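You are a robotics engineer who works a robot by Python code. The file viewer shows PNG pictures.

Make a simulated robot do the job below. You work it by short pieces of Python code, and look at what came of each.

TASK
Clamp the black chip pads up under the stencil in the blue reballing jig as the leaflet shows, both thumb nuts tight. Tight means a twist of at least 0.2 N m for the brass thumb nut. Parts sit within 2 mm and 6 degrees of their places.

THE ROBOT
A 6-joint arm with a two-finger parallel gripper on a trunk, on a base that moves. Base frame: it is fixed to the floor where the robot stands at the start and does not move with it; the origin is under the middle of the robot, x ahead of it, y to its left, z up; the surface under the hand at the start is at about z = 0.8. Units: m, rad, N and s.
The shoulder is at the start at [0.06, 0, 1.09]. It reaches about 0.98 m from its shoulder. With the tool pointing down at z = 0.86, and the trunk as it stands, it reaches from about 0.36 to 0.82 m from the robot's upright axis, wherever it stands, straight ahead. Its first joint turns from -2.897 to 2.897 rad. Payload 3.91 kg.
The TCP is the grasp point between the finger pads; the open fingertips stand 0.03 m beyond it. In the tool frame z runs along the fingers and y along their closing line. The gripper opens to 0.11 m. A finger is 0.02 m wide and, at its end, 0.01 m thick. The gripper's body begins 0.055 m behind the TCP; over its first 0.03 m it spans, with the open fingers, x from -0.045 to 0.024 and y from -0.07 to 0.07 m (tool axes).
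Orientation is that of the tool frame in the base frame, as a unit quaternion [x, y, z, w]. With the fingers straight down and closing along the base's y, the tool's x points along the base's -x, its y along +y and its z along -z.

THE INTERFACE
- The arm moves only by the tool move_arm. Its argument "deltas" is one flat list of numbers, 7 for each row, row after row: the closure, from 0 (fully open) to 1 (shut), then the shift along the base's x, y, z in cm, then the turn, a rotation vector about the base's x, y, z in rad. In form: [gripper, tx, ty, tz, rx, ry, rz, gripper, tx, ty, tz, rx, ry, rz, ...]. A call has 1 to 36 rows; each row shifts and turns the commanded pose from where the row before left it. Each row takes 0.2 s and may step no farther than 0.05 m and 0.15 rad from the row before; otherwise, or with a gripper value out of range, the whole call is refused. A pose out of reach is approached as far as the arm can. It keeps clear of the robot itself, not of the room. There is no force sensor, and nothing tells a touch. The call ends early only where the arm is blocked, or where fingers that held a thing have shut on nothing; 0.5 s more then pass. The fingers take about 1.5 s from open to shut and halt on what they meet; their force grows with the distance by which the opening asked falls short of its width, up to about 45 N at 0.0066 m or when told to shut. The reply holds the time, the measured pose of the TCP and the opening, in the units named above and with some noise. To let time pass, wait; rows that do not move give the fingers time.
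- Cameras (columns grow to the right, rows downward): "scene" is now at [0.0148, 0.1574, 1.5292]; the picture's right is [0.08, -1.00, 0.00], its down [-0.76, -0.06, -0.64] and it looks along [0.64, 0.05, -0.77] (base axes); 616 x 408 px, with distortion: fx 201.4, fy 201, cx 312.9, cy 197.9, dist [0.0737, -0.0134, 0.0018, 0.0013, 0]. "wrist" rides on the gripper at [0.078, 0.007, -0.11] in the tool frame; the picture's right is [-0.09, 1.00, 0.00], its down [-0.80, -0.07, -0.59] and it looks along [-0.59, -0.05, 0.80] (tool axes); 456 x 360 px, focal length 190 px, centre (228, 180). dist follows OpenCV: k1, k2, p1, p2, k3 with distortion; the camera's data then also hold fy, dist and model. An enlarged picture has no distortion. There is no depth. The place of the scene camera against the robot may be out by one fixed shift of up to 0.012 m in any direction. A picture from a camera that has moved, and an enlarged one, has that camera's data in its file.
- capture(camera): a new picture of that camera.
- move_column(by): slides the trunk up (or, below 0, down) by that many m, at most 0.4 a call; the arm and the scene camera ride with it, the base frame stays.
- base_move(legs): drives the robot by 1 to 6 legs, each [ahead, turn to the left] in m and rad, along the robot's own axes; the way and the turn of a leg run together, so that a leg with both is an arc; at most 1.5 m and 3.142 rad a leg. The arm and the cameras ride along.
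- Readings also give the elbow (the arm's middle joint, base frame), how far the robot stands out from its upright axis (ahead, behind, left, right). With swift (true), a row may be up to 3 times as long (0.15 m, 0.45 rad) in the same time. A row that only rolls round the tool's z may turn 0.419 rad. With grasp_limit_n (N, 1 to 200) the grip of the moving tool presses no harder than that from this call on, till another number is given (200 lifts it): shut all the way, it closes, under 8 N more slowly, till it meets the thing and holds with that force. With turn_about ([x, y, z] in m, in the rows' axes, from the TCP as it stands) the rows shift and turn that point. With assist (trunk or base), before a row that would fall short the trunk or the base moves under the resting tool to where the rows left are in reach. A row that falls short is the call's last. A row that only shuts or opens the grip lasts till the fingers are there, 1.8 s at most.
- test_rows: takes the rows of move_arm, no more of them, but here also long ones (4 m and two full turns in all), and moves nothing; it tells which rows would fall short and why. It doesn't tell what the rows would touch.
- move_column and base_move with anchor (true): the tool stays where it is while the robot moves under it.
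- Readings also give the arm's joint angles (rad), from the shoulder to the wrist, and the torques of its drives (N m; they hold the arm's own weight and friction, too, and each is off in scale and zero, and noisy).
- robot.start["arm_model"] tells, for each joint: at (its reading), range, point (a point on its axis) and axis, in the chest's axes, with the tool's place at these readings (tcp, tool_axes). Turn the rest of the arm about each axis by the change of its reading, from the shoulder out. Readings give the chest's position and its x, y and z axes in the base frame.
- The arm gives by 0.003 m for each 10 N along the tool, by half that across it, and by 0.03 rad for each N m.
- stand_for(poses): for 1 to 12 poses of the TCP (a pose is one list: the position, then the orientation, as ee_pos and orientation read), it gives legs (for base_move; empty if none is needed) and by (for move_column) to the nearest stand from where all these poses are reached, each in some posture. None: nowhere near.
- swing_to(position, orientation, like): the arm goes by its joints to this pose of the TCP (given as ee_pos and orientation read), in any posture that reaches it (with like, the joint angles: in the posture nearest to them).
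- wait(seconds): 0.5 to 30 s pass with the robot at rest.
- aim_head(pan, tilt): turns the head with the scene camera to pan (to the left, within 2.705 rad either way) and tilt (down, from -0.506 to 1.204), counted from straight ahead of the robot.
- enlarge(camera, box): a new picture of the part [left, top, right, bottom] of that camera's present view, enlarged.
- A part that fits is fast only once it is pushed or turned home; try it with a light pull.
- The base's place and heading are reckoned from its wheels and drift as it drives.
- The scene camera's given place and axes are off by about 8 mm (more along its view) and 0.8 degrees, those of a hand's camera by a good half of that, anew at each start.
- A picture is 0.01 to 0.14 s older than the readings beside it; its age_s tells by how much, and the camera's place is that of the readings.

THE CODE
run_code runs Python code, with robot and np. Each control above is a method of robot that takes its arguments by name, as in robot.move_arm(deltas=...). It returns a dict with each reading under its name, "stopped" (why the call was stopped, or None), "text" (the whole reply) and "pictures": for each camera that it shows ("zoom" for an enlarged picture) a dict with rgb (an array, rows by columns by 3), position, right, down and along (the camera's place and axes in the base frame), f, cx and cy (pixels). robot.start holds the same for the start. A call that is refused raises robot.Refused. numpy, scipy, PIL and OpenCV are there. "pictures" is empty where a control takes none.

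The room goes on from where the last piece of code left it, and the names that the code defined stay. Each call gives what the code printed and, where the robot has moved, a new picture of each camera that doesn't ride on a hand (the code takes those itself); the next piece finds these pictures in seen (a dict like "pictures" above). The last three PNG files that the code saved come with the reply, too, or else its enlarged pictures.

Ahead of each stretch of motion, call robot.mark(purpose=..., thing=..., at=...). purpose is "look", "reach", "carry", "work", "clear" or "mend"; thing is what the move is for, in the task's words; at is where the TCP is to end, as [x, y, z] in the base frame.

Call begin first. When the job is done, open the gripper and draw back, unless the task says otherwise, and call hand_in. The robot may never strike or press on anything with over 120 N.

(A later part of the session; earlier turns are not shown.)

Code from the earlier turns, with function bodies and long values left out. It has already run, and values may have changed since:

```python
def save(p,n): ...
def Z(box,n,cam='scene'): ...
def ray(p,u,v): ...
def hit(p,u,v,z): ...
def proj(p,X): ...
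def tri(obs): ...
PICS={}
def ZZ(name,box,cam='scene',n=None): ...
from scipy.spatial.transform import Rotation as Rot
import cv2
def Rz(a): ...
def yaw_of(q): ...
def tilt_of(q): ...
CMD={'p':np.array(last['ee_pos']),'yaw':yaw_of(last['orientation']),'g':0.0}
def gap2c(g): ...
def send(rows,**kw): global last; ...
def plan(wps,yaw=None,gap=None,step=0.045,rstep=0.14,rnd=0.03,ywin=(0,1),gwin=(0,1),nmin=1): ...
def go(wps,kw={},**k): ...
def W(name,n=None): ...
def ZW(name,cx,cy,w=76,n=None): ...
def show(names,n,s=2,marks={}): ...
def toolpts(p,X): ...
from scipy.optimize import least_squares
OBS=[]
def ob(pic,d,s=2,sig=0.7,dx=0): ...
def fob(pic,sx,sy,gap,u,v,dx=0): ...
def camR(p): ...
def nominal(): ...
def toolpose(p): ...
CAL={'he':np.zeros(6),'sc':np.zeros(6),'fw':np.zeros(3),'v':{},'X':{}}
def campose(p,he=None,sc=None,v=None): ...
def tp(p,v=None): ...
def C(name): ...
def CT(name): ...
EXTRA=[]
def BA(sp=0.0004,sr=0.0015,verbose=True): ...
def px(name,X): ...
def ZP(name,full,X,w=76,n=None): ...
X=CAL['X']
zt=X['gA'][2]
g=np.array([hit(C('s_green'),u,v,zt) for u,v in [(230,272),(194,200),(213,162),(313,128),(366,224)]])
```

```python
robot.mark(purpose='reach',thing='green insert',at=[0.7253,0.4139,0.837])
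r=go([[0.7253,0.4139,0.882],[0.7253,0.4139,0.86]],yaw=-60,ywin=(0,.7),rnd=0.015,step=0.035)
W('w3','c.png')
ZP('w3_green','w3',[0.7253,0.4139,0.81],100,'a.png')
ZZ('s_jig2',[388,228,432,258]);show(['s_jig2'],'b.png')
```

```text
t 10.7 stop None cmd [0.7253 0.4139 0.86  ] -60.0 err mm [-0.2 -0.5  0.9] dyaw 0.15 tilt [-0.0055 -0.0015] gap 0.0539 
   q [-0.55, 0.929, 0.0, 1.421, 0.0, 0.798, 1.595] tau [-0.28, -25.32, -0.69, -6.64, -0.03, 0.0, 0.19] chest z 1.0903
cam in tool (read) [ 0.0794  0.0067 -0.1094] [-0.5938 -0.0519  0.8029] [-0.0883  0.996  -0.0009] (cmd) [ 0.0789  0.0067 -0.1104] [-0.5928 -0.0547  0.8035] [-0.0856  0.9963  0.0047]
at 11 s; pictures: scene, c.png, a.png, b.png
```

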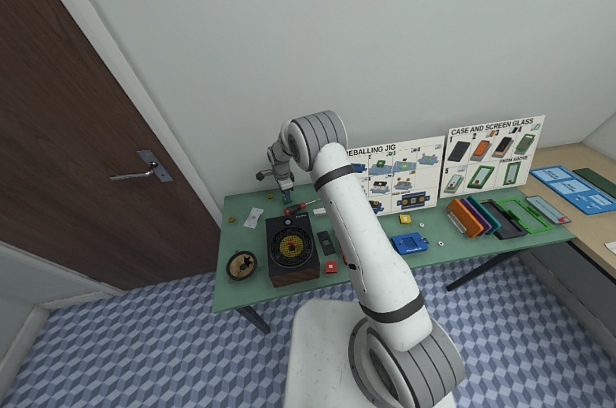

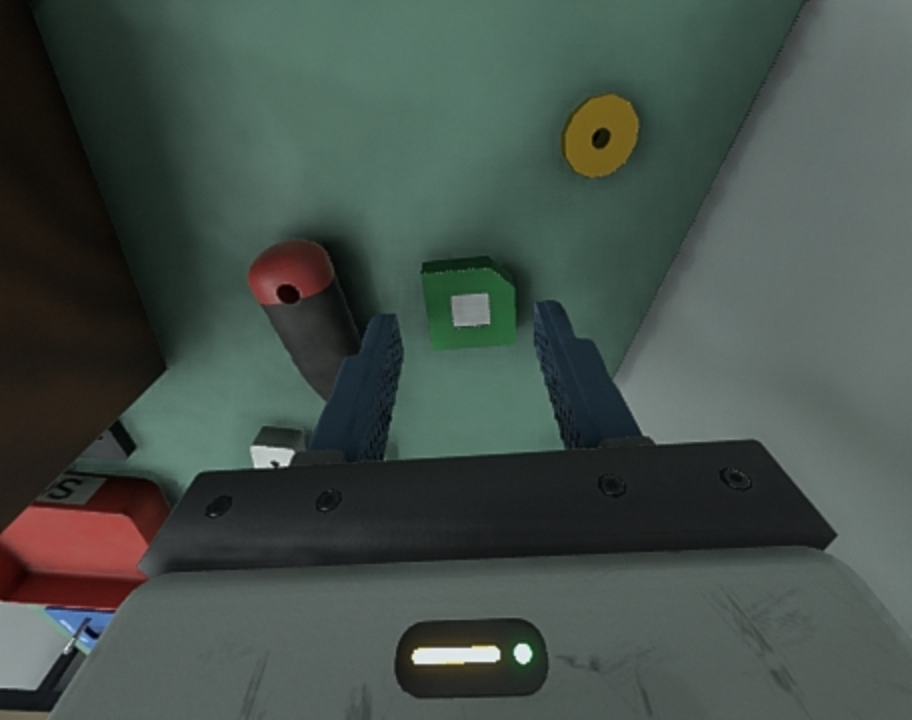

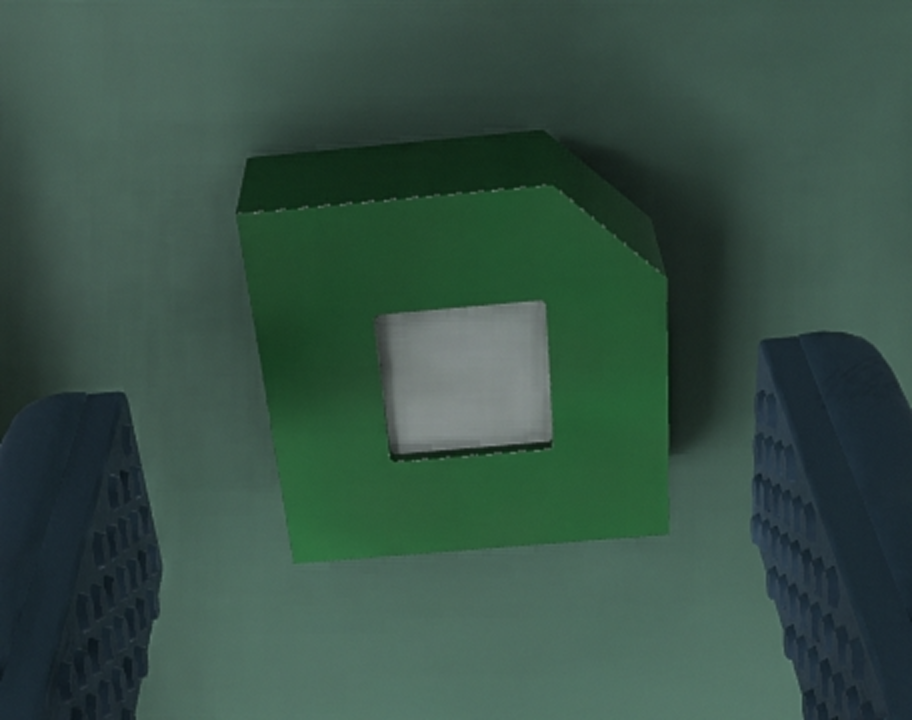

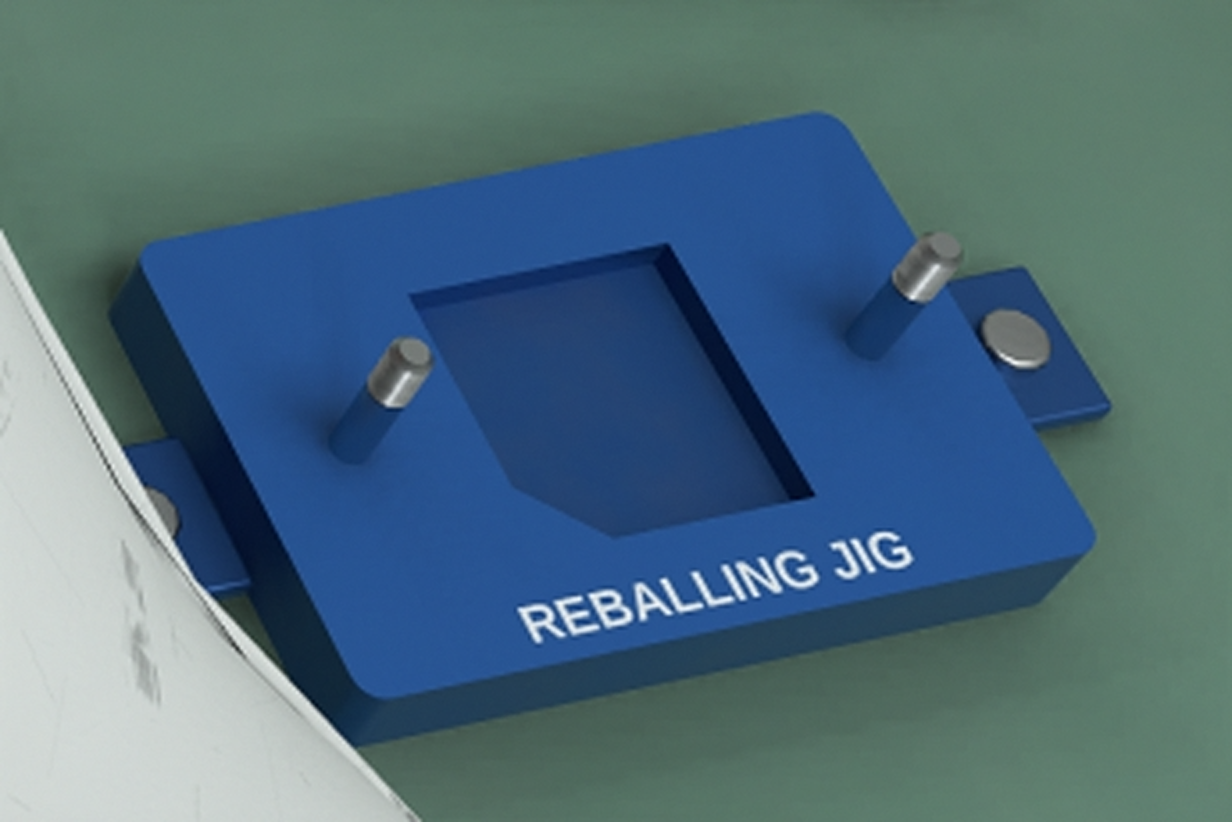

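```python
ZP('w3_nut','w3',X['nut1'],76,'a.png')
def blob(name,u,v,tol=14,s=2):
    im=cv2.GaussianBlur(PICS[name]['rgb'],(0,0),0.7);m=np.zeros((im.shape[0]+2,im.shape[1]+2),np.uint8)
    cv2.floodFill(im.copy(),m,(int(u/s),int(v/s)),(0,0,0),(tol,)*3,(tol,)*3,4|cv2.FLOODFILL_FIXED_RANGE|cv2.FLOODFILL_MASK_ONLY|(1<<8))
    m=m[1:-1,1:-1];c=max(cv2.findContours(m,cv2.RETR_EXTERNAL,cv2.CHAIN_APPROX_NONE)[0],key=len)
    (x,y),(a,b),an=cv2.fitEllipse(c);print('blob',name,round((x+.5)*s,1),round((y+.5)*s,1),round((a+1)*s,1),round((b+1)*s,1));return (x+.5)*s,(y+.5)*s
u,v=px('w3_nut',X['nut1'])[0]*2
ob('w3_nut',dict(nut1=blob('w3_nut',u,v,30)))
ob('w3_green',dict(hA=(236.5,213.5),hAb=(247,157),hB=(554,185),hC=(667,277),hD=(668,534),hE=(293,563),hBb=(545,129)))
OBS[:]=[o for o in OBS if o[0]!='s_green']
BA();X=CAL['X']
def vert(name,top,bot,zb):
    c=C(name);B=hit(c,bot[0]/2,bot[1]/2,zb);o,d=ray(c,top[0]/2,top[1]/2);s=(B-o)[:2]@d[:2]/(d[:2]@d[:2]);return (o+s*d)-B,B
print('jig h',vert('s_jig2',(1096,540),(1043,598),.8),vert('s_jig2',(140,258),(108,315),.8))
print('pocket',vert('s_jig2',(669,241),(654,262),.814),vert('s_jig2',(408,293),(402,313),.814))
print('post',vert('s_jig2',(412,353),(351,444),.818),vert('s_jig2',(942,247),(867,341),.818),vert('s_jig2',(391,387),(351,444),.818))
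g=np.array([hit(C('w3_green'),u/2,v/2,X['hA'][2]) for u,v in [(236.5,213.5),(554,185),(667,277),(668,534),(293,563),(374,315),(546,300),(553,449),(391,462)]]);print(g,(g[0]+g[3])/2,g[5:].mean(0))
print([(np.linalg.norm(b-a).round(5),np.degrees(np.arctan2(*(b-a)[1::-1])).round(2)) for a,b in [(g[4],g[3]),(g[0],g[1]),(g[4],g[0]),(g[3],g[2]),(g[5],g[6]),(g[6],g[7])]])
print('nest h',vert('w3_green',(236.5,213.5),(247,157),X['hAb'][2]),vert('w3_green',(470,455.5),(470,448),X['hA'][2]-.001))
print(tp(PICS['w3']))
```

```text
blob w3_nut 438.6 354.7 107.9 138.3
cost 22.7 n 81 he [ 3.72 -3.1   6.06  5.42 -8.8   1.  ] sd [0.45 0.31 0.66 2.07 1.82 1.14] 
sc [ 7.4  4.3 -2.  -3.7  0.7  1.3] fw [-0.34  0.58 -0.03]
 view 5.2 [-0.18 -0.01 -0.12 -0.53  0.97  0.89]
 view 7.3 [ 0.42 -0.25  0.09 -0.7  -1.29 -0.4 ]
 view 9.1 [-0.46  0.18 -0.36  0.35  0.66 -0.13]
 view 10.7 [ 0.21  0.06  0.4   0.19 -0.05 -0.36]
  boltL [ 0.5265 -0.026   0.812 ] [1.4 2.9 4. ]
  chip [0.599  0.0077 0.8225] [2.  2.8 4.1]
  gA [0.6303 0.4696 0.8124] [0.4 0.4 0.9]
  gB [0.6577 0.479  0.8123] [0.5 0.4 1. ]
  gC [0.6712 0.4727 0.8124] [0.5 0.4 1. ]
  gD [0.6805 0.4446 0.8123] [0.5 0.4 0.9]
  gE [0.6427 0.432  0.8123] [0.4 0.4 0.9]
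  hA [0.7002 0.4166 0.8044] [0.4 0.8 1.4]
  hAb [0.7001 0.4166 0.7901] [0.4 0.8 1.5]
  nut1 [0.7383 0.4933 0.8119] [0.5 0.4 1.2]
  nut2 [0.6001 0.6277 0.8119] [0.7 0.9 1.2]
  pkFL [ 0.5593 -0.0655  0.8215] [1.7 3.4 4.1]
  pkFR [ 0.571  -0.1049  0.8204] [1.9 4.  4.3]
  pkNR [ 0.5324 -0.1163  0.8206] [1.6 4.  4.2]
  postL [ 0.5341 -0.0522  0.8478] [1.4 3.1 3.6]
  sc [0.6217 0.5388 0.7997] [0.4 0.4 1. ]
  scr [0.6549 0.3986 0.8304] [0.4 0.6 1. ]
  sh1 [0.6611 0.5329 0.7997] [0.4 0.4 1. ]
  sh2 [0.5822 0.5448 0.7997] [0.4 0.5 1. ]
  sp1 [ 0.6348 -0.1606  0.8142] [2.7 5.  4.8]
  sp2 [ 0.5562 -0.2081  0.8142] [2.  5.4 4.8]
{'w0_left': 0.9, 'w0_fR': 1.0, 'w1_green': 0.8, 'w1_sten': 0.2, 's_left': 2.1, 'w0_jig': 0.4, 's_jig': 0.7, 'w2_sten': 0.5, 'w2_fL': 0.2, 'w2_sh2': 0.1, 'w2_g': 0.3, 'w3_nut': 0.3, 'w3_green': 0.2, 'fingers': 1.0}
jig h (array([0.0001, 0.0001, 0.0178]), array([ 0.5301, -0.1548,  0.8   ])) (array([0.0001, 0.0002, 0.0166]), array([ 0.5646, -0.0305,  0.8   ]))
pocket (array([0.    , 0.0001, 0.006 ]), array([ 0.5717, -0.1051,  0.814 ])) (array([0.0005, 0.0007, 0.0049]), array([ 0.5604, -0.0673,  0.814 ]))
post (array([0.0001, 0.0002, 0.0263]), array([ 0.5366, -0.0544,  0.818 ])) (array([0.0002, 0.0002, 0.0267]), array([ 0.5589, -0.1305,  0.818 ])) (array([-0.    , -0.    ,  0.0169]), array([ 0.5366, -0.0544,  0.818 ]))
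[[0.7003 0.4166 0.8044]
 [0.7272 0.4324 0.8044]
 [0.7421 0.4286 0.8044]
 [0.7578 0.4016 0.8044]
 [0.7215 0.3802 0.8044]
 [0.7171 0.4122 0.8044]
 [0.7322 0.4212 0.8044]
 [0.7411 0.4059 0.8044]
 [0.726  0.397  0.8044]] [0.729  0.4091 0.8044] [0.7291 0.4091 0.8044]
[(np.float64(0.04211), np.float64(30.52)), (np.float64(0.03128), np.float64(30.41)), (np.float64(0.04214), np.float64(120.26)), (np.float64(0.03124), np.float64(120.16)), (np.float64(0.01758), np.float64(30.53)), (np.float64(0.01767), np.float64(-59.96))]
nest h (array([0.0001, 0.    , 0.0145]), array([0.7001, 0.4166, 0.7901])) (array([-0.    , -0.    ,  0.0016]), array([0.7332, 0.4017, 0.8034]))
(array([0.7242, 0.4144, 0.8609]), array([[-0.5013,  0.8652, -0.0039],
       [ 0.8653,  0.5013, -0.0033],
       [-0.001 , -0.005 , -1.    ]]))
at 11 s; pictures: a.png
```

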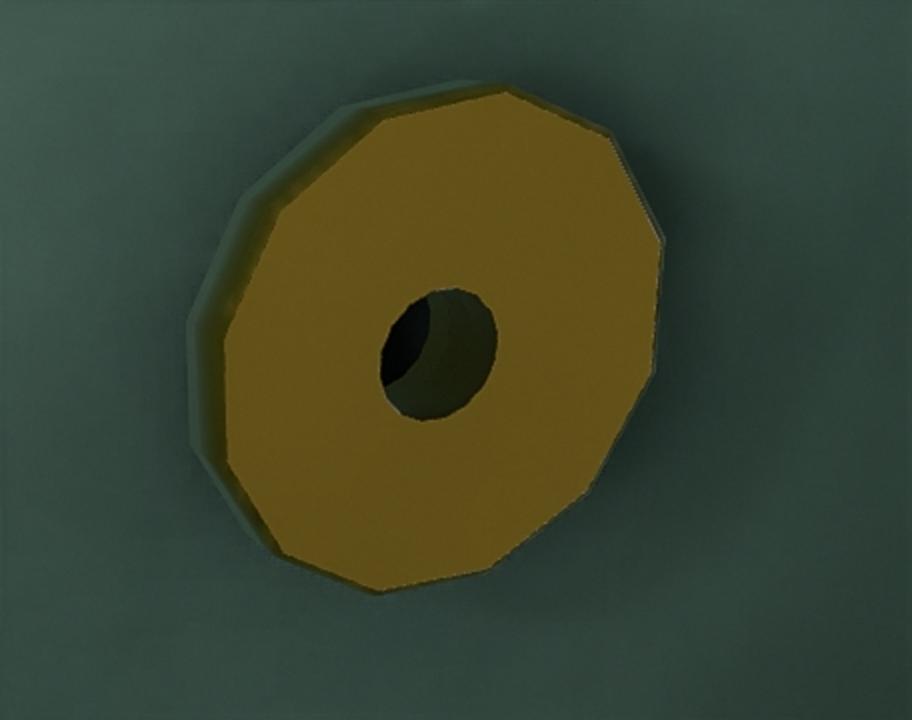

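```python
OBS[:]=[o for o in OBS if o[0]!='w2_g']
BA(verbose=False);X=CAL['X']
g=np.array([hit(C('w3_green'),u/2,v/2,X['gA'][2]) for u,v in [(236.5,213.5),(554,185),(667,277),(668,534),(293,563),(374,315),(546,300),(553,449),(391,462)]]);c=(g[0]+g[3])/2;print(c)
print([(np.linalg.norm(b-a).round(5),np.degrees(np.arctan2(*(b-a)[1::-1])).round(2)) for a,b in [(g[4],g[3]),(g[0],g[1]),(g[4],g[0]),(g[3],g[2]),(g[5],g[6]),(g[6],g[7])]])
t,R=tp(PICS['w3']);tip=t+R@[0,0,.03];print(tip)
d=c+[0,0,-.006]-tip;print(d,CMD['p']+d)
ZP('w3_green2','w3',[0.7253,0.4139,0.81],100,'a.png')
print(np.abs(PICS['w3_green2']['rgb'].astype(int)-PICS['w3_green']['rgb']).mean())
```

```text
cost 21.6 n 79 he [ 3.82 -3.15  6.15  4.57 -8.43  1.13] sd [0.45 0.31 0.67 2.16 1.84 1.14] 
sc [ 7.9  4.2 -2.8 -3.3  0.2  1.2] fw [-0.34  0.57 -0.03]
[0.7269 0.4133 0.8128]
[(np.float64(0.03984), np.float64(30.51)), (np.float64(0.02958), np.float64(30.41)), (np.float64(0.03987), np.float64(120.26)), (np.float64(0.02957), np.float64(120.17)), (np.float64(0.01663), np.float64(30.53)), (np.float64(0.01672), np.float64(-59.95))]
[0.7242 0.4143 0.8306]
[ 0.0027 -0.001  -0.0238] [0.728  0.4129 0.8362]
1.8912585282651073
at 11 s; pictures: a.png
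```

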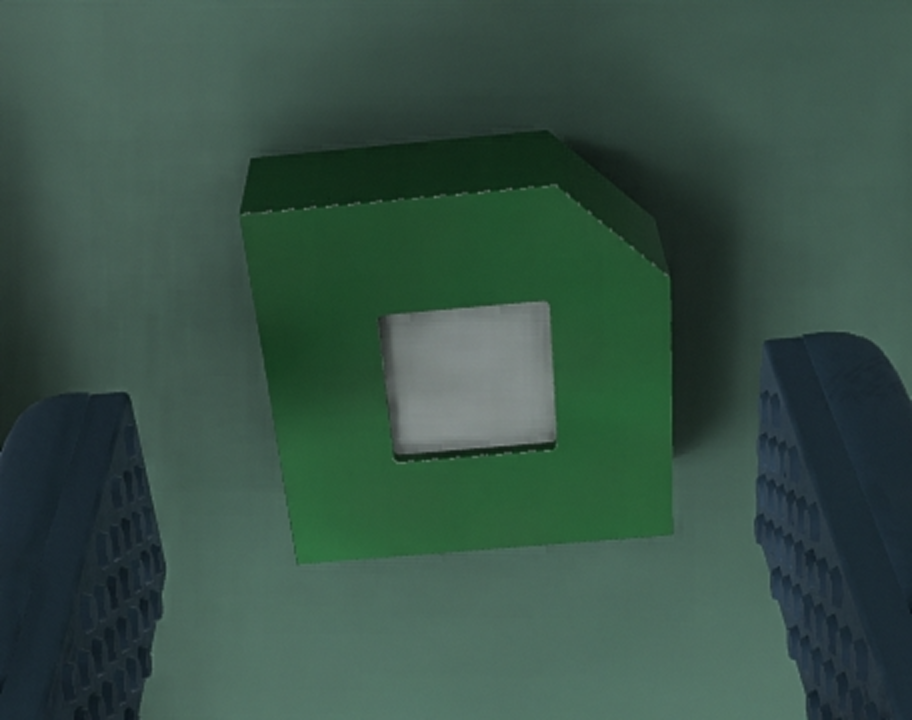

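```python
robot.mark(purpose='reach',thing='green insert',at=[0.7277,0.413,0.8364])
rows=plan([[0.7277,0.413,0.8364]],yaw=-59.65,step=0.015)
rows=np.vstack([rows,[1,0,0,0,0,0,0]])
r=send(rows,grasp_limit_n=20)
W('w4','c.png');ZW('w4_green',235,160,90,'a.png');ZP('w4_nut','w4',X['nut1'],76);
```

```text
t 12.8 stop None cmd [0.7277 0.413  0.8364] -59.65 err mm [-0.2 -1.   1.6] dyaw -0.25 tilt [ 0.0007 -0.0027] gap 0.0396 
   q [-0.546, 0.969, 0.0, 1.414, -0.003, 0.759, 1.597] tau [-0.37, -24.67, -0.65, -6.34, 0.07, 0.12, 0.17] chest z 1.0903
cam in tool (read) [ 0.0788  0.0066 -0.1087] [-0.593  -0.0518  0.8036] [-0.088   0.9961 -0.0007] (cmd) [ 0.0783  0.0063 -0.1101] [-0.5949 -0.055   0.8019] [-0.0924  0.9957 -0.0002]
at 13 s; pictures: scene, c.png, a.png
```

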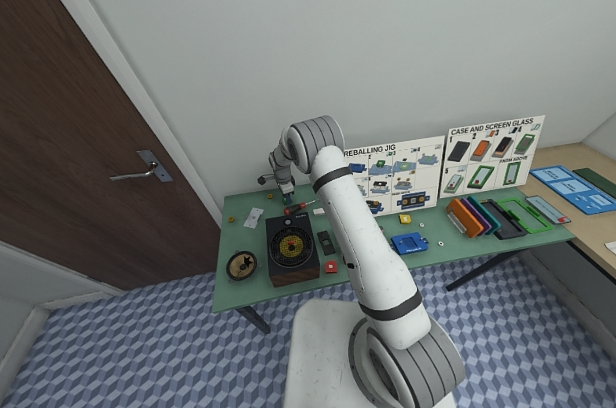

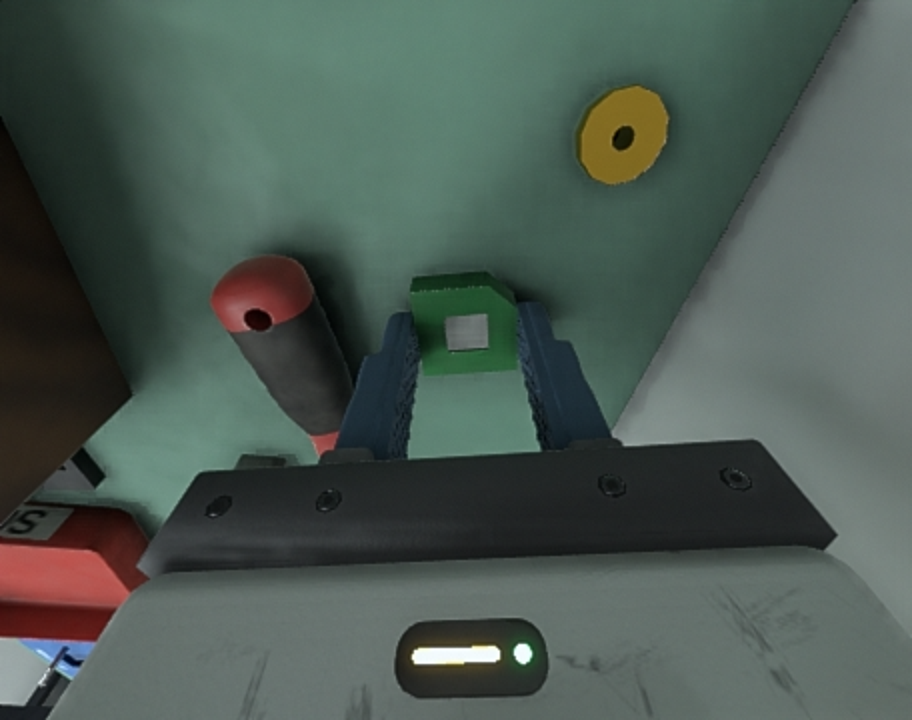

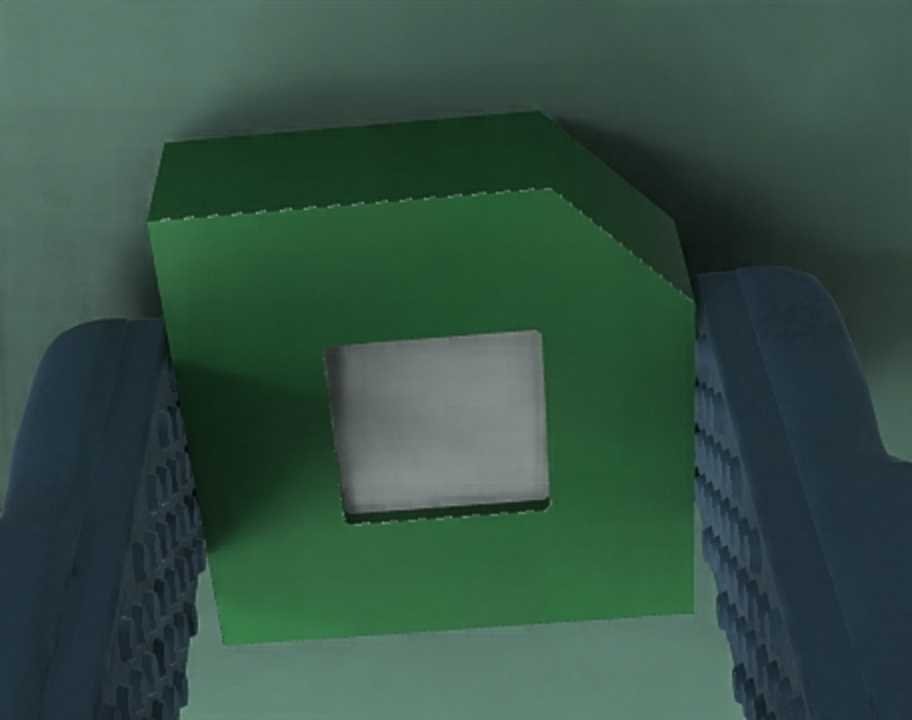

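```python
def pnp(views,x0,free=range(6),prior=None):
    # views: list of (cam, modelpts, uv/2); pose = xyz + rotvec
    x0=np.array(x0,float);free=list(free)
    def f(y):
        x=x0.copy();x[free]=y;R=Rot.from_rotvec(x[3:]).as_matrix()
        r=np.concatenate([(proj(c,np.array(M)@R.T+x[:3])-np.array(uv)/2).ravel() for c,M,uv in views])
        return r if prior is None else np.r_[r,(x-x0)/prior]
    s=least_squares(f,x0[free],x_scale=1e-3);x=x0.copy();x[free]=s.x
    print('pnp mm',np.round(x[:3]*1e3,2),'deg',np.round(np.degrees(x[3:]),2),'maxres',np.abs(s.fun).max().round(2));return x
NM=np.array([[20,-20,0],[20,9.7,0],[9.7,20,0],[-20,20,0],[-20,-20,0],[20,-20,14],[20,9.7,14]])*1e-3
pnp([(CT('w4_green'),NM,[(147.5,221),(552,188),(695,301),(694,613),(223,645),(165,142.5),(541,109.5)])],[0,0,.024,0,0,0])
u,v=px('w4_nut',X['nut1'])[0]*2;print(u,v);ob('w4_nut',dict(nut1=blob('w4_nut',u,v,30)))
JC=np.array([0.5478,-0.0925])
robot.mark(purpose='carry',thing='green insert',at=[JC[0],JC[1],0.851])
r=go([[0.7277,0.413,0.92],[0.68,0.39,1.01],[0.535,0.2,1.02],[JC[0],JC[1]+0.01,1.0],[JC[0],JC[1],0.965]],yaw=-73.6,rnd=0.06,ywin=(.15,.9))
W('w5','c.png');ZP('w5_jig','w5',[JC[0]-.004,JC[1]+.012,.82],76,'a.png');ZP('w5_chip','w5',X['chip'],76);ZW('w5_green',235,160,90);show(['w5_chip','w5_green'],'b.png')
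```

```text
pnp mm [ 0.49  0.01 24.75] deg [0.13 0.07 0.12] maxres 0.38
455.9809296305449 359.97666813918954
blob w4_nut 458.3 367.4 125.7 166.9
t 16.8 stop None cmd [ 0.5478 -0.0925  0.965 ] -73.6 err mm [-0.8 -1.3 -0.3] dyaw 0.27 tilt [-0.0024 -0.0032] gap 0.0396 
   q [0.456, 0.325, 0.0, 2.222, -0.005, 0.599, 0.831] tau [-0.56, -14.87, -0.49, -5.89, -0.04, 0.02, 0.21] chest z 1.0903
cam in tool (read) [ 0.0781  0.0079 -0.1116] [-0.5904 -0.053   0.8053] [-0.0881  0.9961  0.001 ] (cmd) [ 0.0774  0.0067 -0.1111] [-0.5926 -0.0528  0.8037] [-0.0833  0.9965  0.004 ]
at 17 s; pictures: scene, c.png, a.png, b.png
```

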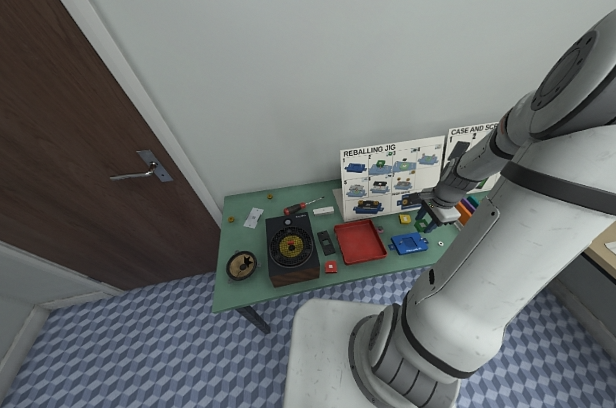

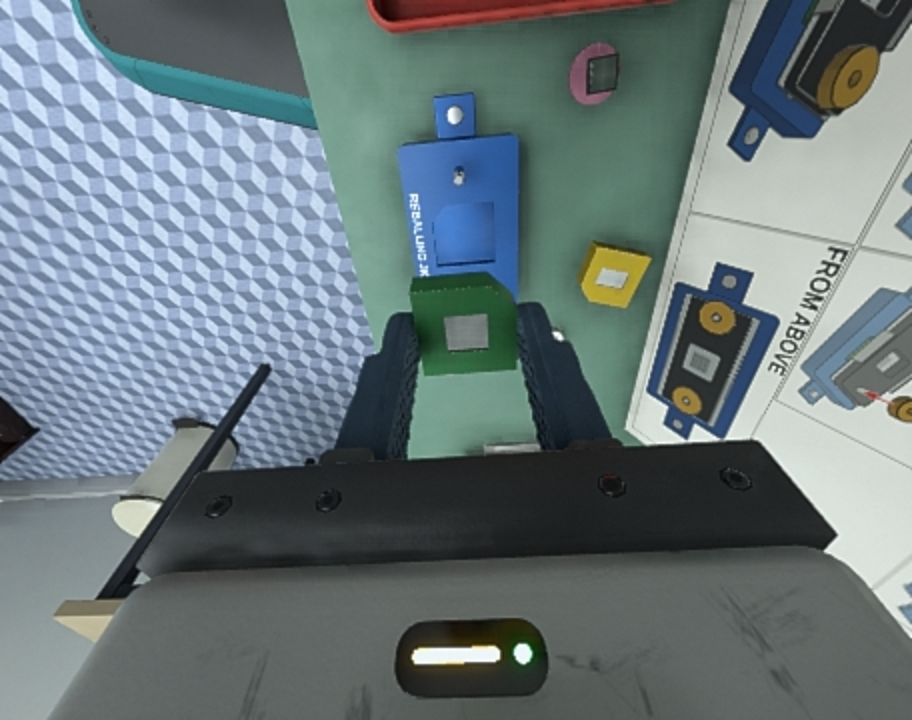

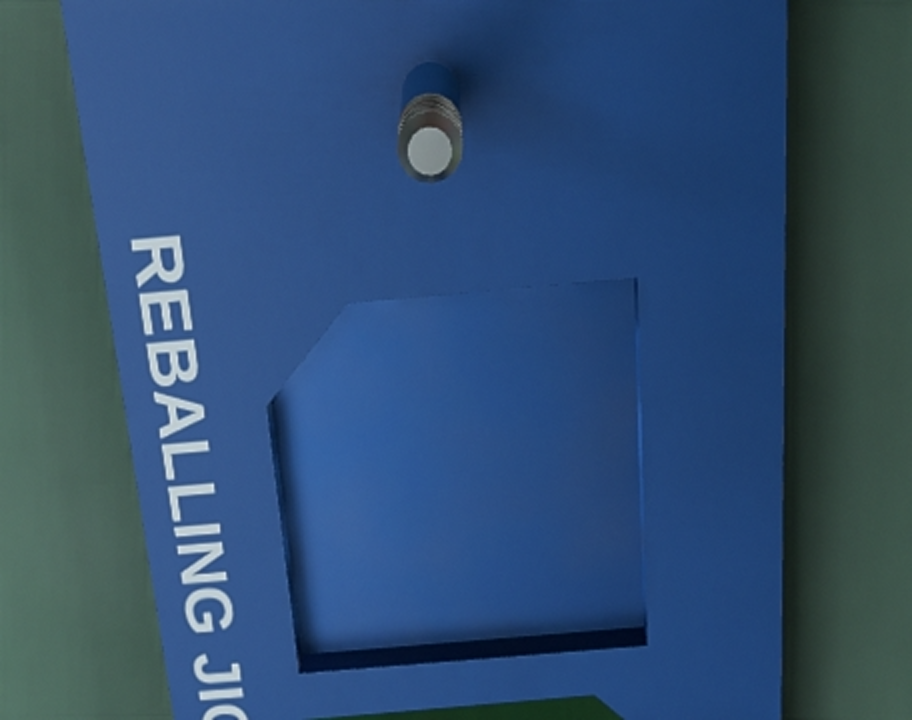

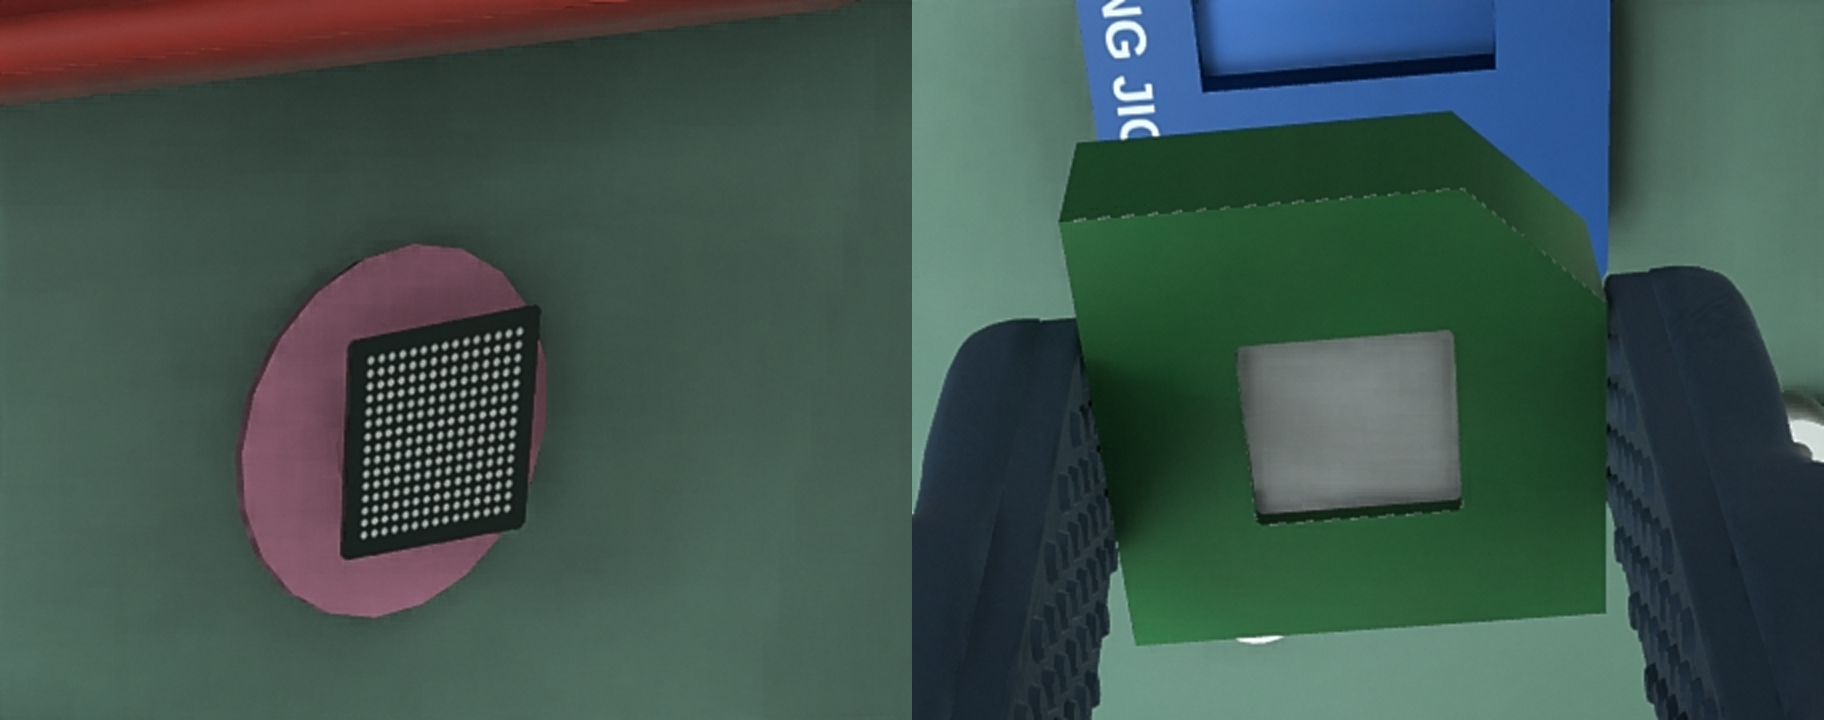

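```python
def hitx(c,u,v,x,k=0):
    o,d=ray(c,u/2,v/2);return o+d*(x-o[k])/d[k]
for xx in (.01,.007):
    print([np.round(hitx(CT('w2_fL'),u,v,xx)*1e3,1) for u,v in [(552,77),(500,80),(412,110),(375,195),(345,305),(330,325),(246,346),(170,565)]])
def diag(a,b,c,d):
    h=lambda p:np.r_[p,1.];x=np.cross(np.cross(h(a),h(c)),np.cross(h(b),h(d)));return tuple(x[:2]/x[2])
ob('w5_jig',dict(postL=(430,151.5),pkFL=(637,278),pkFR=(647.5,645),pkNR=(299,673),pkC1=(348,303),pkC2=(266,406)))
ob('w5_chip',dict(chip=diag((371,359),(520,331),(507,509),(364,535))))
ZP('w5_bolt','w5',X['boltL'],76,'a.png')
ob('s_jig2',dict(postL=(412,353),postR=(942,247),pkFL=(408,293),pkFR=(669,241),pkNR=(816,496),pkC1=(512,486),pkC2=(614,538)),sig=1.5)
ob('w0_jig',dict(pkC2=(1298,220),pkC1=(1356,243)),dx=912,sig=1)
EXTRA.append(lambda X:[(X['pkFL'][2]-X[k][2])/.0002 for k in('pkFR','pkNR','pkC1','pkC2')])
BA();X=CAL['X']
g=np.array([hit(C('w5_jig'),u/2,v/2,X['pkFL'][2]) for u,v in [(637,278),(647.5,645),(299,673),(266,406),(348,303)]]);print((g[0]+g[2])/2)
print([(np.linalg.norm(b-a).round(5),np.degrees(np.arctan2(*(b-a)[1::-1])).round(2)) for a,b in [(g[0],g[1]),(g[2],g[1]),(g[3],g[2]),(g[4],g[0])]])
```

```text
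[array([ 10. , -27.5,  29.4]), array([ 10. , -31. ,  29.6]), array([ 10. , -36.4,  26.4]), array([ 10. , -36.8,  16. ]), array([ 10. , -36.2,   4. ]), array([ 10. , -36.6,   2. ]), array([ 10. , -41.1,   0.5]), array([ 10. , -40.4, -18.2])]
[array([  7. , -28.8,  35. ]), array([  7. , -32.5,  35.1]), array([  7. , -38.1,  31.9]), array([  7. , -38.5,  21. ]), array([  7. , -37.8,   8.5]), array([  7. , -38.3,   6.4]), array([  7. , -43. ,   4.9]), array([  7. , -42.3, -14.7])]
cost 29.3 n 109 he [ 3.85 -3.21  6.01  4.94 -8.1   1.25] sd [0.43 0.28 0.64 1.87 1.64 0.98] 
sc [ 4.3  2.6 -0.6 -1.8  0.1  2.7] fw [-0.33  0.61 -0.03]
 view 5.2 [-0.13 -0.13 -0.26 -0.57  1.29  0.85]
 view 7.3 [ 0.32 -0.29  0.21 -0.67 -1.14 -0.51]
 view 9.1 [-0.53  0.18 -0.15  0.22  0.61 -0.37]
 view 10.7 [ 0.47  0.05  0.15  0.2  -0.32 -0.47]
 view 12.8 [-0.11  0.12 -0.04  0.    0.05  0.15]
 view 16.8 [-0.04  0.05  0.08 -0.13 -0.04  0.15]
  boltL [ 0.5277 -0.0291  0.8075] [0.7 1.  1.8]
  chip [0.6015 0.0042 0.8169] [0.6 0.6 1.2]
  gA [0.6303 0.4696 0.8125] [0.4 0.4 0.9]
  gB [0.6577 0.479  0.8125] [0.4 0.4 0.9]
  gC [0.6712 0.4727 0.8125] [0.5 0.4 0.9]
  gD [0.6805 0.4446 0.8125] [0.5 0.4 0.9]
  gE [0.6427 0.432  0.8124] [0.4 0.4 0.9]
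  nut1 [0.7384 0.4934 0.812 ] [0.5 0.4 1.1]
  nut2 [0.6002 0.628  0.812 ] [0.6 0.8 1.1]
  pkC1 [ 0.5316 -0.0779  0.8164] [0.5 0.7 1.4]
  pkC2 [ 0.5247 -0.0903  0.8164] [0.5 0.8 1.4]
  pkFL [ 0.561  -0.0694  0.8164] [0.5 0.7 1.4]
  pkFR [ 0.5725 -0.1084  0.8164] [0.6 0.8 1.4]
  pkNR [ 0.5334 -0.1198  0.8164] [0.5 0.9 1.4]
  postL [ 0.5362 -0.0567  0.8424] [0.4 0.6 1.3]
  sc [0.6216 0.5389 0.8   ] [0.4 0.4 1. ]
  scr [0.6549 0.3983 0.8304] [0.4 0.6 1. ]
  sh1 [0.6611 0.5329 0.7999] [0.4 0.4 1. ]
  sh2 [0.5821 0.5448 0.7999] [0.4 0.4 1. ]
  sp1 [ 0.637  -0.1651  0.8096] [1.  1.6 2. ]
  sp2 [ 0.5576 -0.2129  0.8096] [0.8 1.7 2. ]
{'w0_left': 0.8, 'w0_fR': 1.0, 'w1_green': 0.8, 'w1_sten': 0.2, 's_left': 2.7, 'w0_jig': 1.6, 's_jig': 1.5, 'w2_sten': 0.2, 'w2_fL': 0.2, 'w2_sh2': 0.1, 'w3_nut': 0.1, 'w4_nut': 0.0, 'w5_jig': 0.3, 'w5_chip': 0.0, 's_jig2': 1.4, 'fingers': 0.9}
[ 0.5472 -0.0946  0.8164]
[(np.float64(0.04059), np.float64(-73.64)), (np.float64(0.04074), np.float64(16.34)), (np.float64(0.03077), np.float64(-73.65)), (np.float64(0.03069), np.float64(16.15))]
at 17 s; pictures: a.png
```

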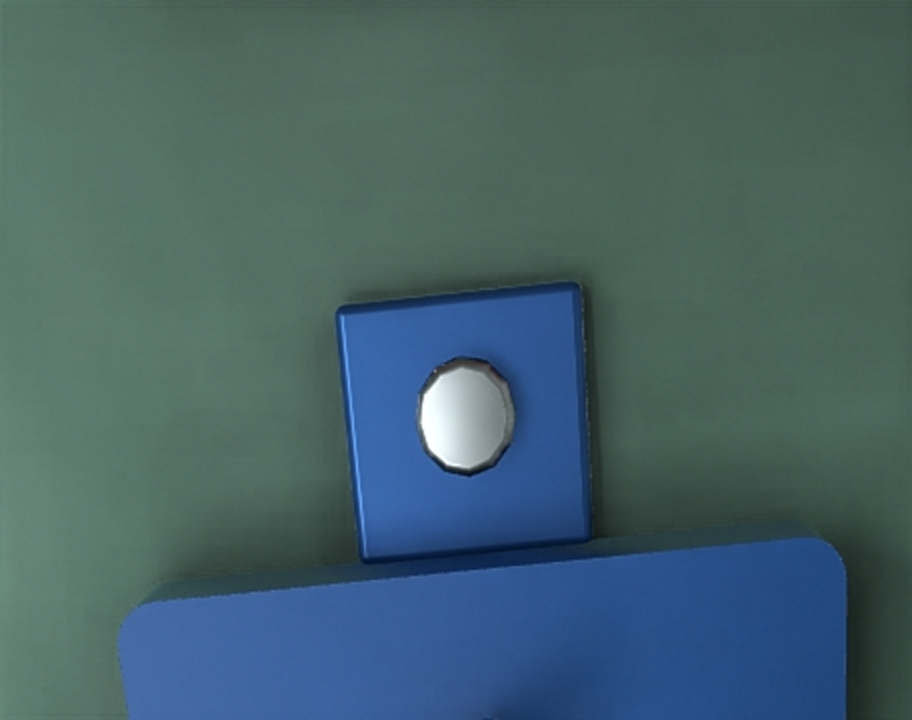

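```python
ob('w5_bolt',dict(boltL=(464.5,418.5)),sig=1)
for k in ['w1','w2','w3','w4','w5']:
    t,R=toolpose(PICS[k]);print(k,np.round((t-PICS[k]['cmd'])*1e3,2),np.round((t-PICS[k]['ee'])*1e3,2),R[:2,2],np.degrees(yaw_of(Rot.from_matrix(R).as_quat())-PICS[k]['yaw']).round(2))
robot.mark(purpose='carry',thing='green insert',at=[0.548,-0.0937,0.851])
r=go([[0.5482,-0.0937,0.865]],yaw=16.3,ywin=(0,.8))
W('w6','c.png');ZW('w6_green',235,150,90,'a.png')
JU=np.array([np.sin(np.radians(16.33)),-np.cos(np.radians(16.33)),0]);JN=np.array([-JU[1],JU[0],0])
ZP('w6_pL','w6',X['postL']-[0,0,.01],76);ZP('w6_pR','w6',X['postL']+JU*.08-[0,0,.01],76);show(['w6_pL','w6_pR'],'b.png')
```

```text
w1 [ 0.02 -0.28 -0.68] [-0.18 -0.08 -0.38] [-0.0009 -0.0043] -0.0
w2 [-0.03  0.63 -0.42] [ 0.07  0.63 -0.12] [-0.0033 -0.0031] 0.03
w3 [-1.33  0.4   0.52] [-1.13  0.9  -0.38] [-0.0039 -0.0035] 0.11
w4 [-1.17 -0.57  0.43] [-0.97  0.43 -1.17] [ 0.0017 -0.0039] -0.28
w5 [-0.46 -0.72  1.19] [0.34 0.58 1.49] [-0.004  -0.0019] 0.24
t 20.1 stop None cmd [ 0.5482 -0.0937  0.865 ] 16.3 err mm [-1.5  0.4  2. ] dyaw 0.25 tilt [-0.0017 -0.0023] gap 0.0396 
   q [0.456, 0.559, 0.0, 2.248, -0.005, 0.333, -0.737] tau [-0.3, -16.99, -0.41, -3.61, -0.01, -0.01, 0.21] chest z 1.0897
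cam in tool (read) [ 0.0779  0.0068 -0.1088] [-0.5921 -0.0512  0.8042] [-0.0876  0.9962 -0.0011] (cmd) [ 0.079   0.0075 -0.111 ] [-0.5905 -0.0499  0.8055] [-0.0833  0.9966  0.0008]
at 20 s; pictures: scene, c.png, a.png, b.png
```

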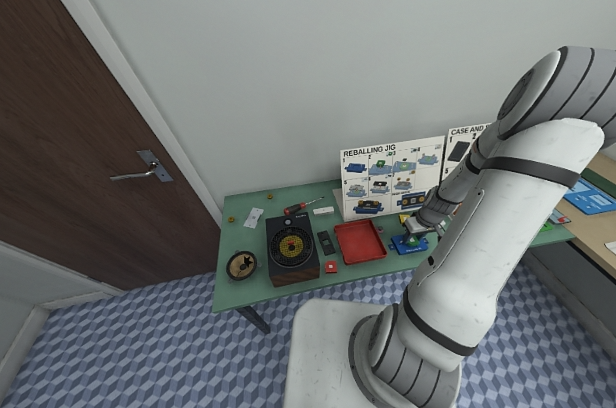

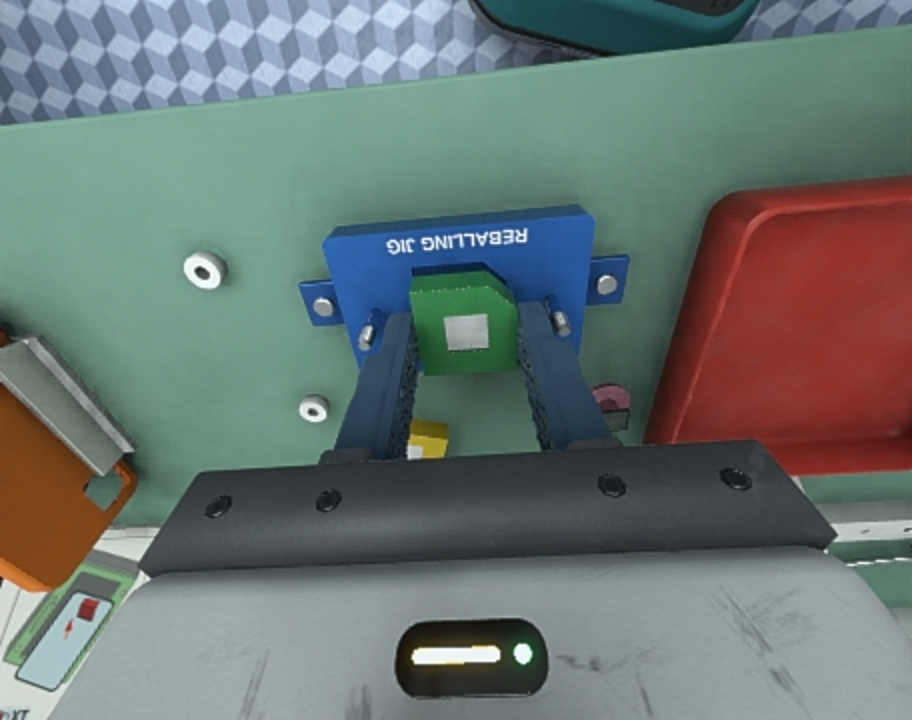

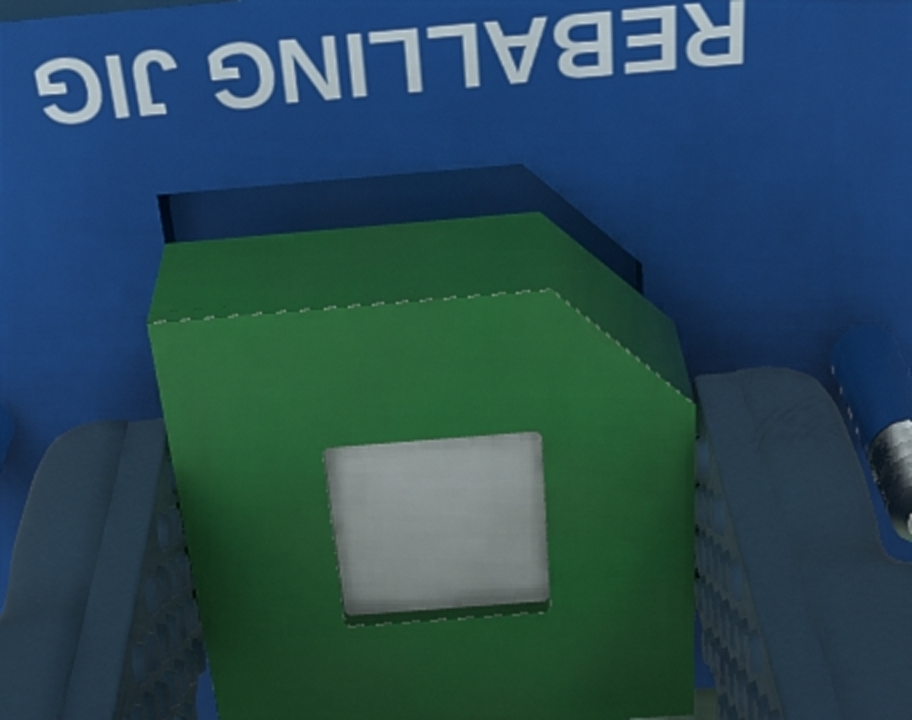

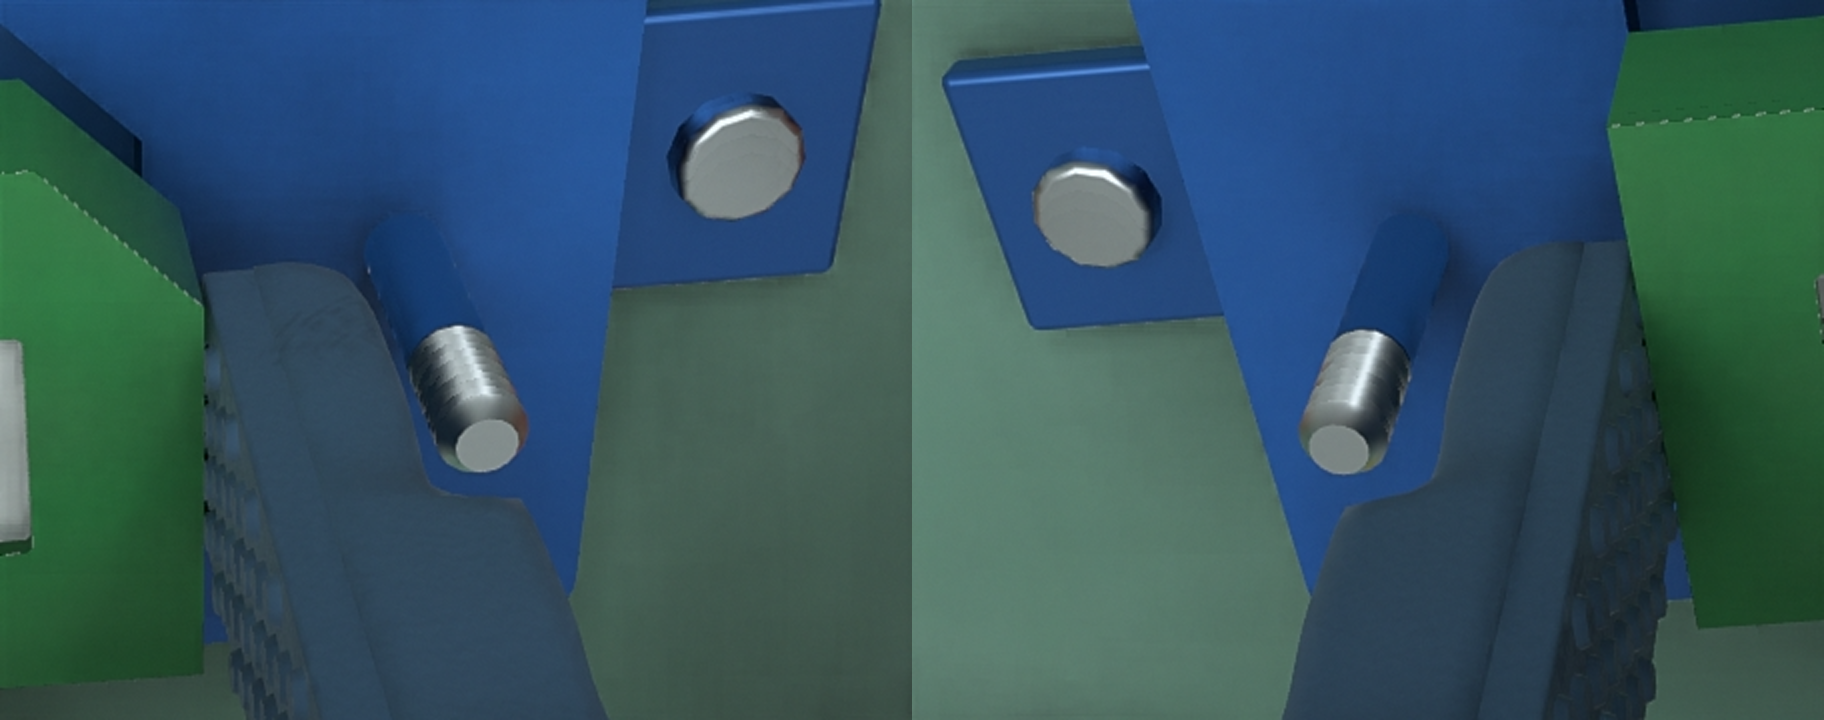

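```python
ob('w6_green',dict(pkNR=(157.5,195),pkC2=(521,164.5),pkC1=(641.5,262.5)))
ob('w6_pL',dict(postL=blob('w6_pL',487,446,25),boltL=(741,164)))
ob('w6_pR',dict(postR=blob('w6_pR',1338-912,450,22),boltR=(1093-912,216)))
ob('w5_jig',dict(postL=blob('w5_jig',430,151,25)))
ob('s_jig2',dict(boltR=(1017,338)),sig=1.5)
ZP('w6_sp1','w6',X['sp1']);ZP('w6_sp2','w6',X['sp2']);ZP('w6_chip','w6',X['chip'],76,'b.png');show(['w6_sp1','w6_sp2'],'a.png')
EXTRA.append(lambda X:np.r_[(X['postL'][2]-X['postR'][2])/.0002,(X['boltL'][2]-X['boltR'][2])/.0003,((X['postL']+X['postR']-X['pkFL']-X['pkNR'])[:2]/2)/.0001])
BA();X=CAL['X']
print(np.linalg.norm(X['postL']-X['postR']),np.linalg.norm(X['boltL']-X['boltR']))
xn=pnp([(CT('w6_green'),NM[[0,1,2,5,6]],[(148,323.5),(552,290),(695,403),(165,244.5),(541,211.5)]),(CT('w6_pL'),NM[[3]],[(203.5,675)]),(CT('w6_pR'),NM[[4]],[(1698-912,629)])],[0,0,.024,0,0,0])
t,R=tp(PICS['w6']);nb=t+R@(xn[:3]+[0,0,.014]);pc=(X['pkFL']+X['pkNR'])/2;print(nb,pc,(pc-nb)*1e3,R[:,2],np.degrees(yaw_of(Rot.from_matrix(R).as_quat())),np.degrees(np.arctan2(*(X['postL']-X['postR'])[1::-1]))-90)
```

```text
blob w6_pL 476.0 406.2 55.4 169.7
blob w6_pR 426.9 449.1 48.0 61.2
blob w5_jig 429.8 151.1 44.0 47.0
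cost 66.7 n 127 he [ 3.95 -3.65  5.86  5.09 -5.55  2.35] sd [0.4  0.27 0.6  1.74 1.59 0.95] 
sc [ 2.1  2.  -1.8  1.2 -0.6  3. ] fw [-0.33  0.65 -0.03]
 view 5.2 [-0.07 -0.31 -0.52 -1.7   0.82  0.75]
 view 7.3 [ 0.18 -0.39  0.17 -0.98 -0.69 -0.61]
 view 9.1 [-0.62  0.25 -0.04  0.41  0.75 -0.47]
 view 10.7 [ 0.51  0.18  0.16  0.3  -0.34 -0.48]
 view 12.8 [-0.02  0.29  0.01  0.11  0.    0.06]
 view 16.8 [-0.01 -0.06 -0.07 -0.55 -1.23  1.1 ]
 view 20.1 [-0.02  0.03  0.24  1.02  1.1  -1.71]
  boltL [ 0.5286 -0.0298  0.8058] [0.4 0.3 0.8]
  boltR [ 0.5667 -0.1601  0.8058] [0.5 0.5 0.8]
  chip [0.6021 0.0043 0.8163] [0.5 0.4 0.9]
  gA [0.6303 0.4698 0.8129] [0.4 0.4 0.9]
  gB [0.6577 0.4792 0.8129] [0.4 0.4 0.9]
  gC [0.6712 0.4729 0.8129] [0.5 0.4 0.9]
  gD [0.6805 0.4449 0.8129] [0.5 0.4 0.9]
  gE [0.6427 0.4322 0.8128] [0.4 0.4 0.9]
  nut1 [0.7383 0.4936 0.8125] [0.5 0.3 1.1]
  nut2 [0.6001 0.6282 0.8125] [0.6 0.8 1.1]
  pkC1 [ 0.5321 -0.0783  0.8147] [0.4 0.3 0.8]
  pkC2 [ 0.5253 -0.0907  0.8149] [0.4 0.3 0.8]
  pkFL [ 0.5618 -0.0699  0.8148] [0.4 0.3 0.8]
  pkFR [ 0.5733 -0.109   0.8148] [0.4 0.4 0.8]
  pkNR [ 0.5341 -0.1205  0.8148] [0.4 0.4 0.8]
  postL [ 0.5359 -0.0571  0.8406] [0.4 0.3 0.8]
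  postR [ 0.5604 -0.1337  0.841 ] [0.5 0.4 0.8]
  sc [0.6216 0.5391 0.8005] [0.4 0.4 1. ]
  scr [0.6548 0.3986 0.8307] [0.4 0.6 1. ]
  sh1 [0.661  0.5331 0.8004] [0.4 0.4 0.9]
  sh2 [0.5821 0.545  0.8004] [0.4 0.4 0.9]
  sp1 [ 0.6379 -0.1658  0.808 ] [0.9 1.1 1.4]
  sp2 [ 0.5582 -0.2136  0.808 ] [0.7 1.2 1.4]
{'w0_left': 0.8, 'w0_fR': 1.0, 'w1_green': 0.9, 'w1_sten': 0.1, 's_left': 2.8, 'w0_jig': 1.7, 's_jig': 1.5, 'w2_sten': 0.3, 'w2_fL': 0.2, 'w2_sh2': 0.1, 'w3_nut': 0.2, 'w4_nut': 0.1, 'w5_jig': 3.5, 'w5_chip': 0.2, 's_jig2': 4.6, 'w5_bolt': 0.3, 'w6_green': 0.8, 'w6_pL': 3.9, 'w6_pR': 0.9, 'fingers': 1.1}
0.08041850782636067 0.13575043014299956
pnp mm [ 0.6  -0.02 24.45] deg [-0.1   0.06  0.01] maxres 0.45
[ 0.5461 -0.0938  0.8276] [ 0.548  -0.0952  0.8148] [  1.9176  -1.4048 -12.8858] [-0.0027 -0.0004 -1.    ] 16.446306226362584 17.714299593855003
at 20 s; pictures: b.png, a.png
```

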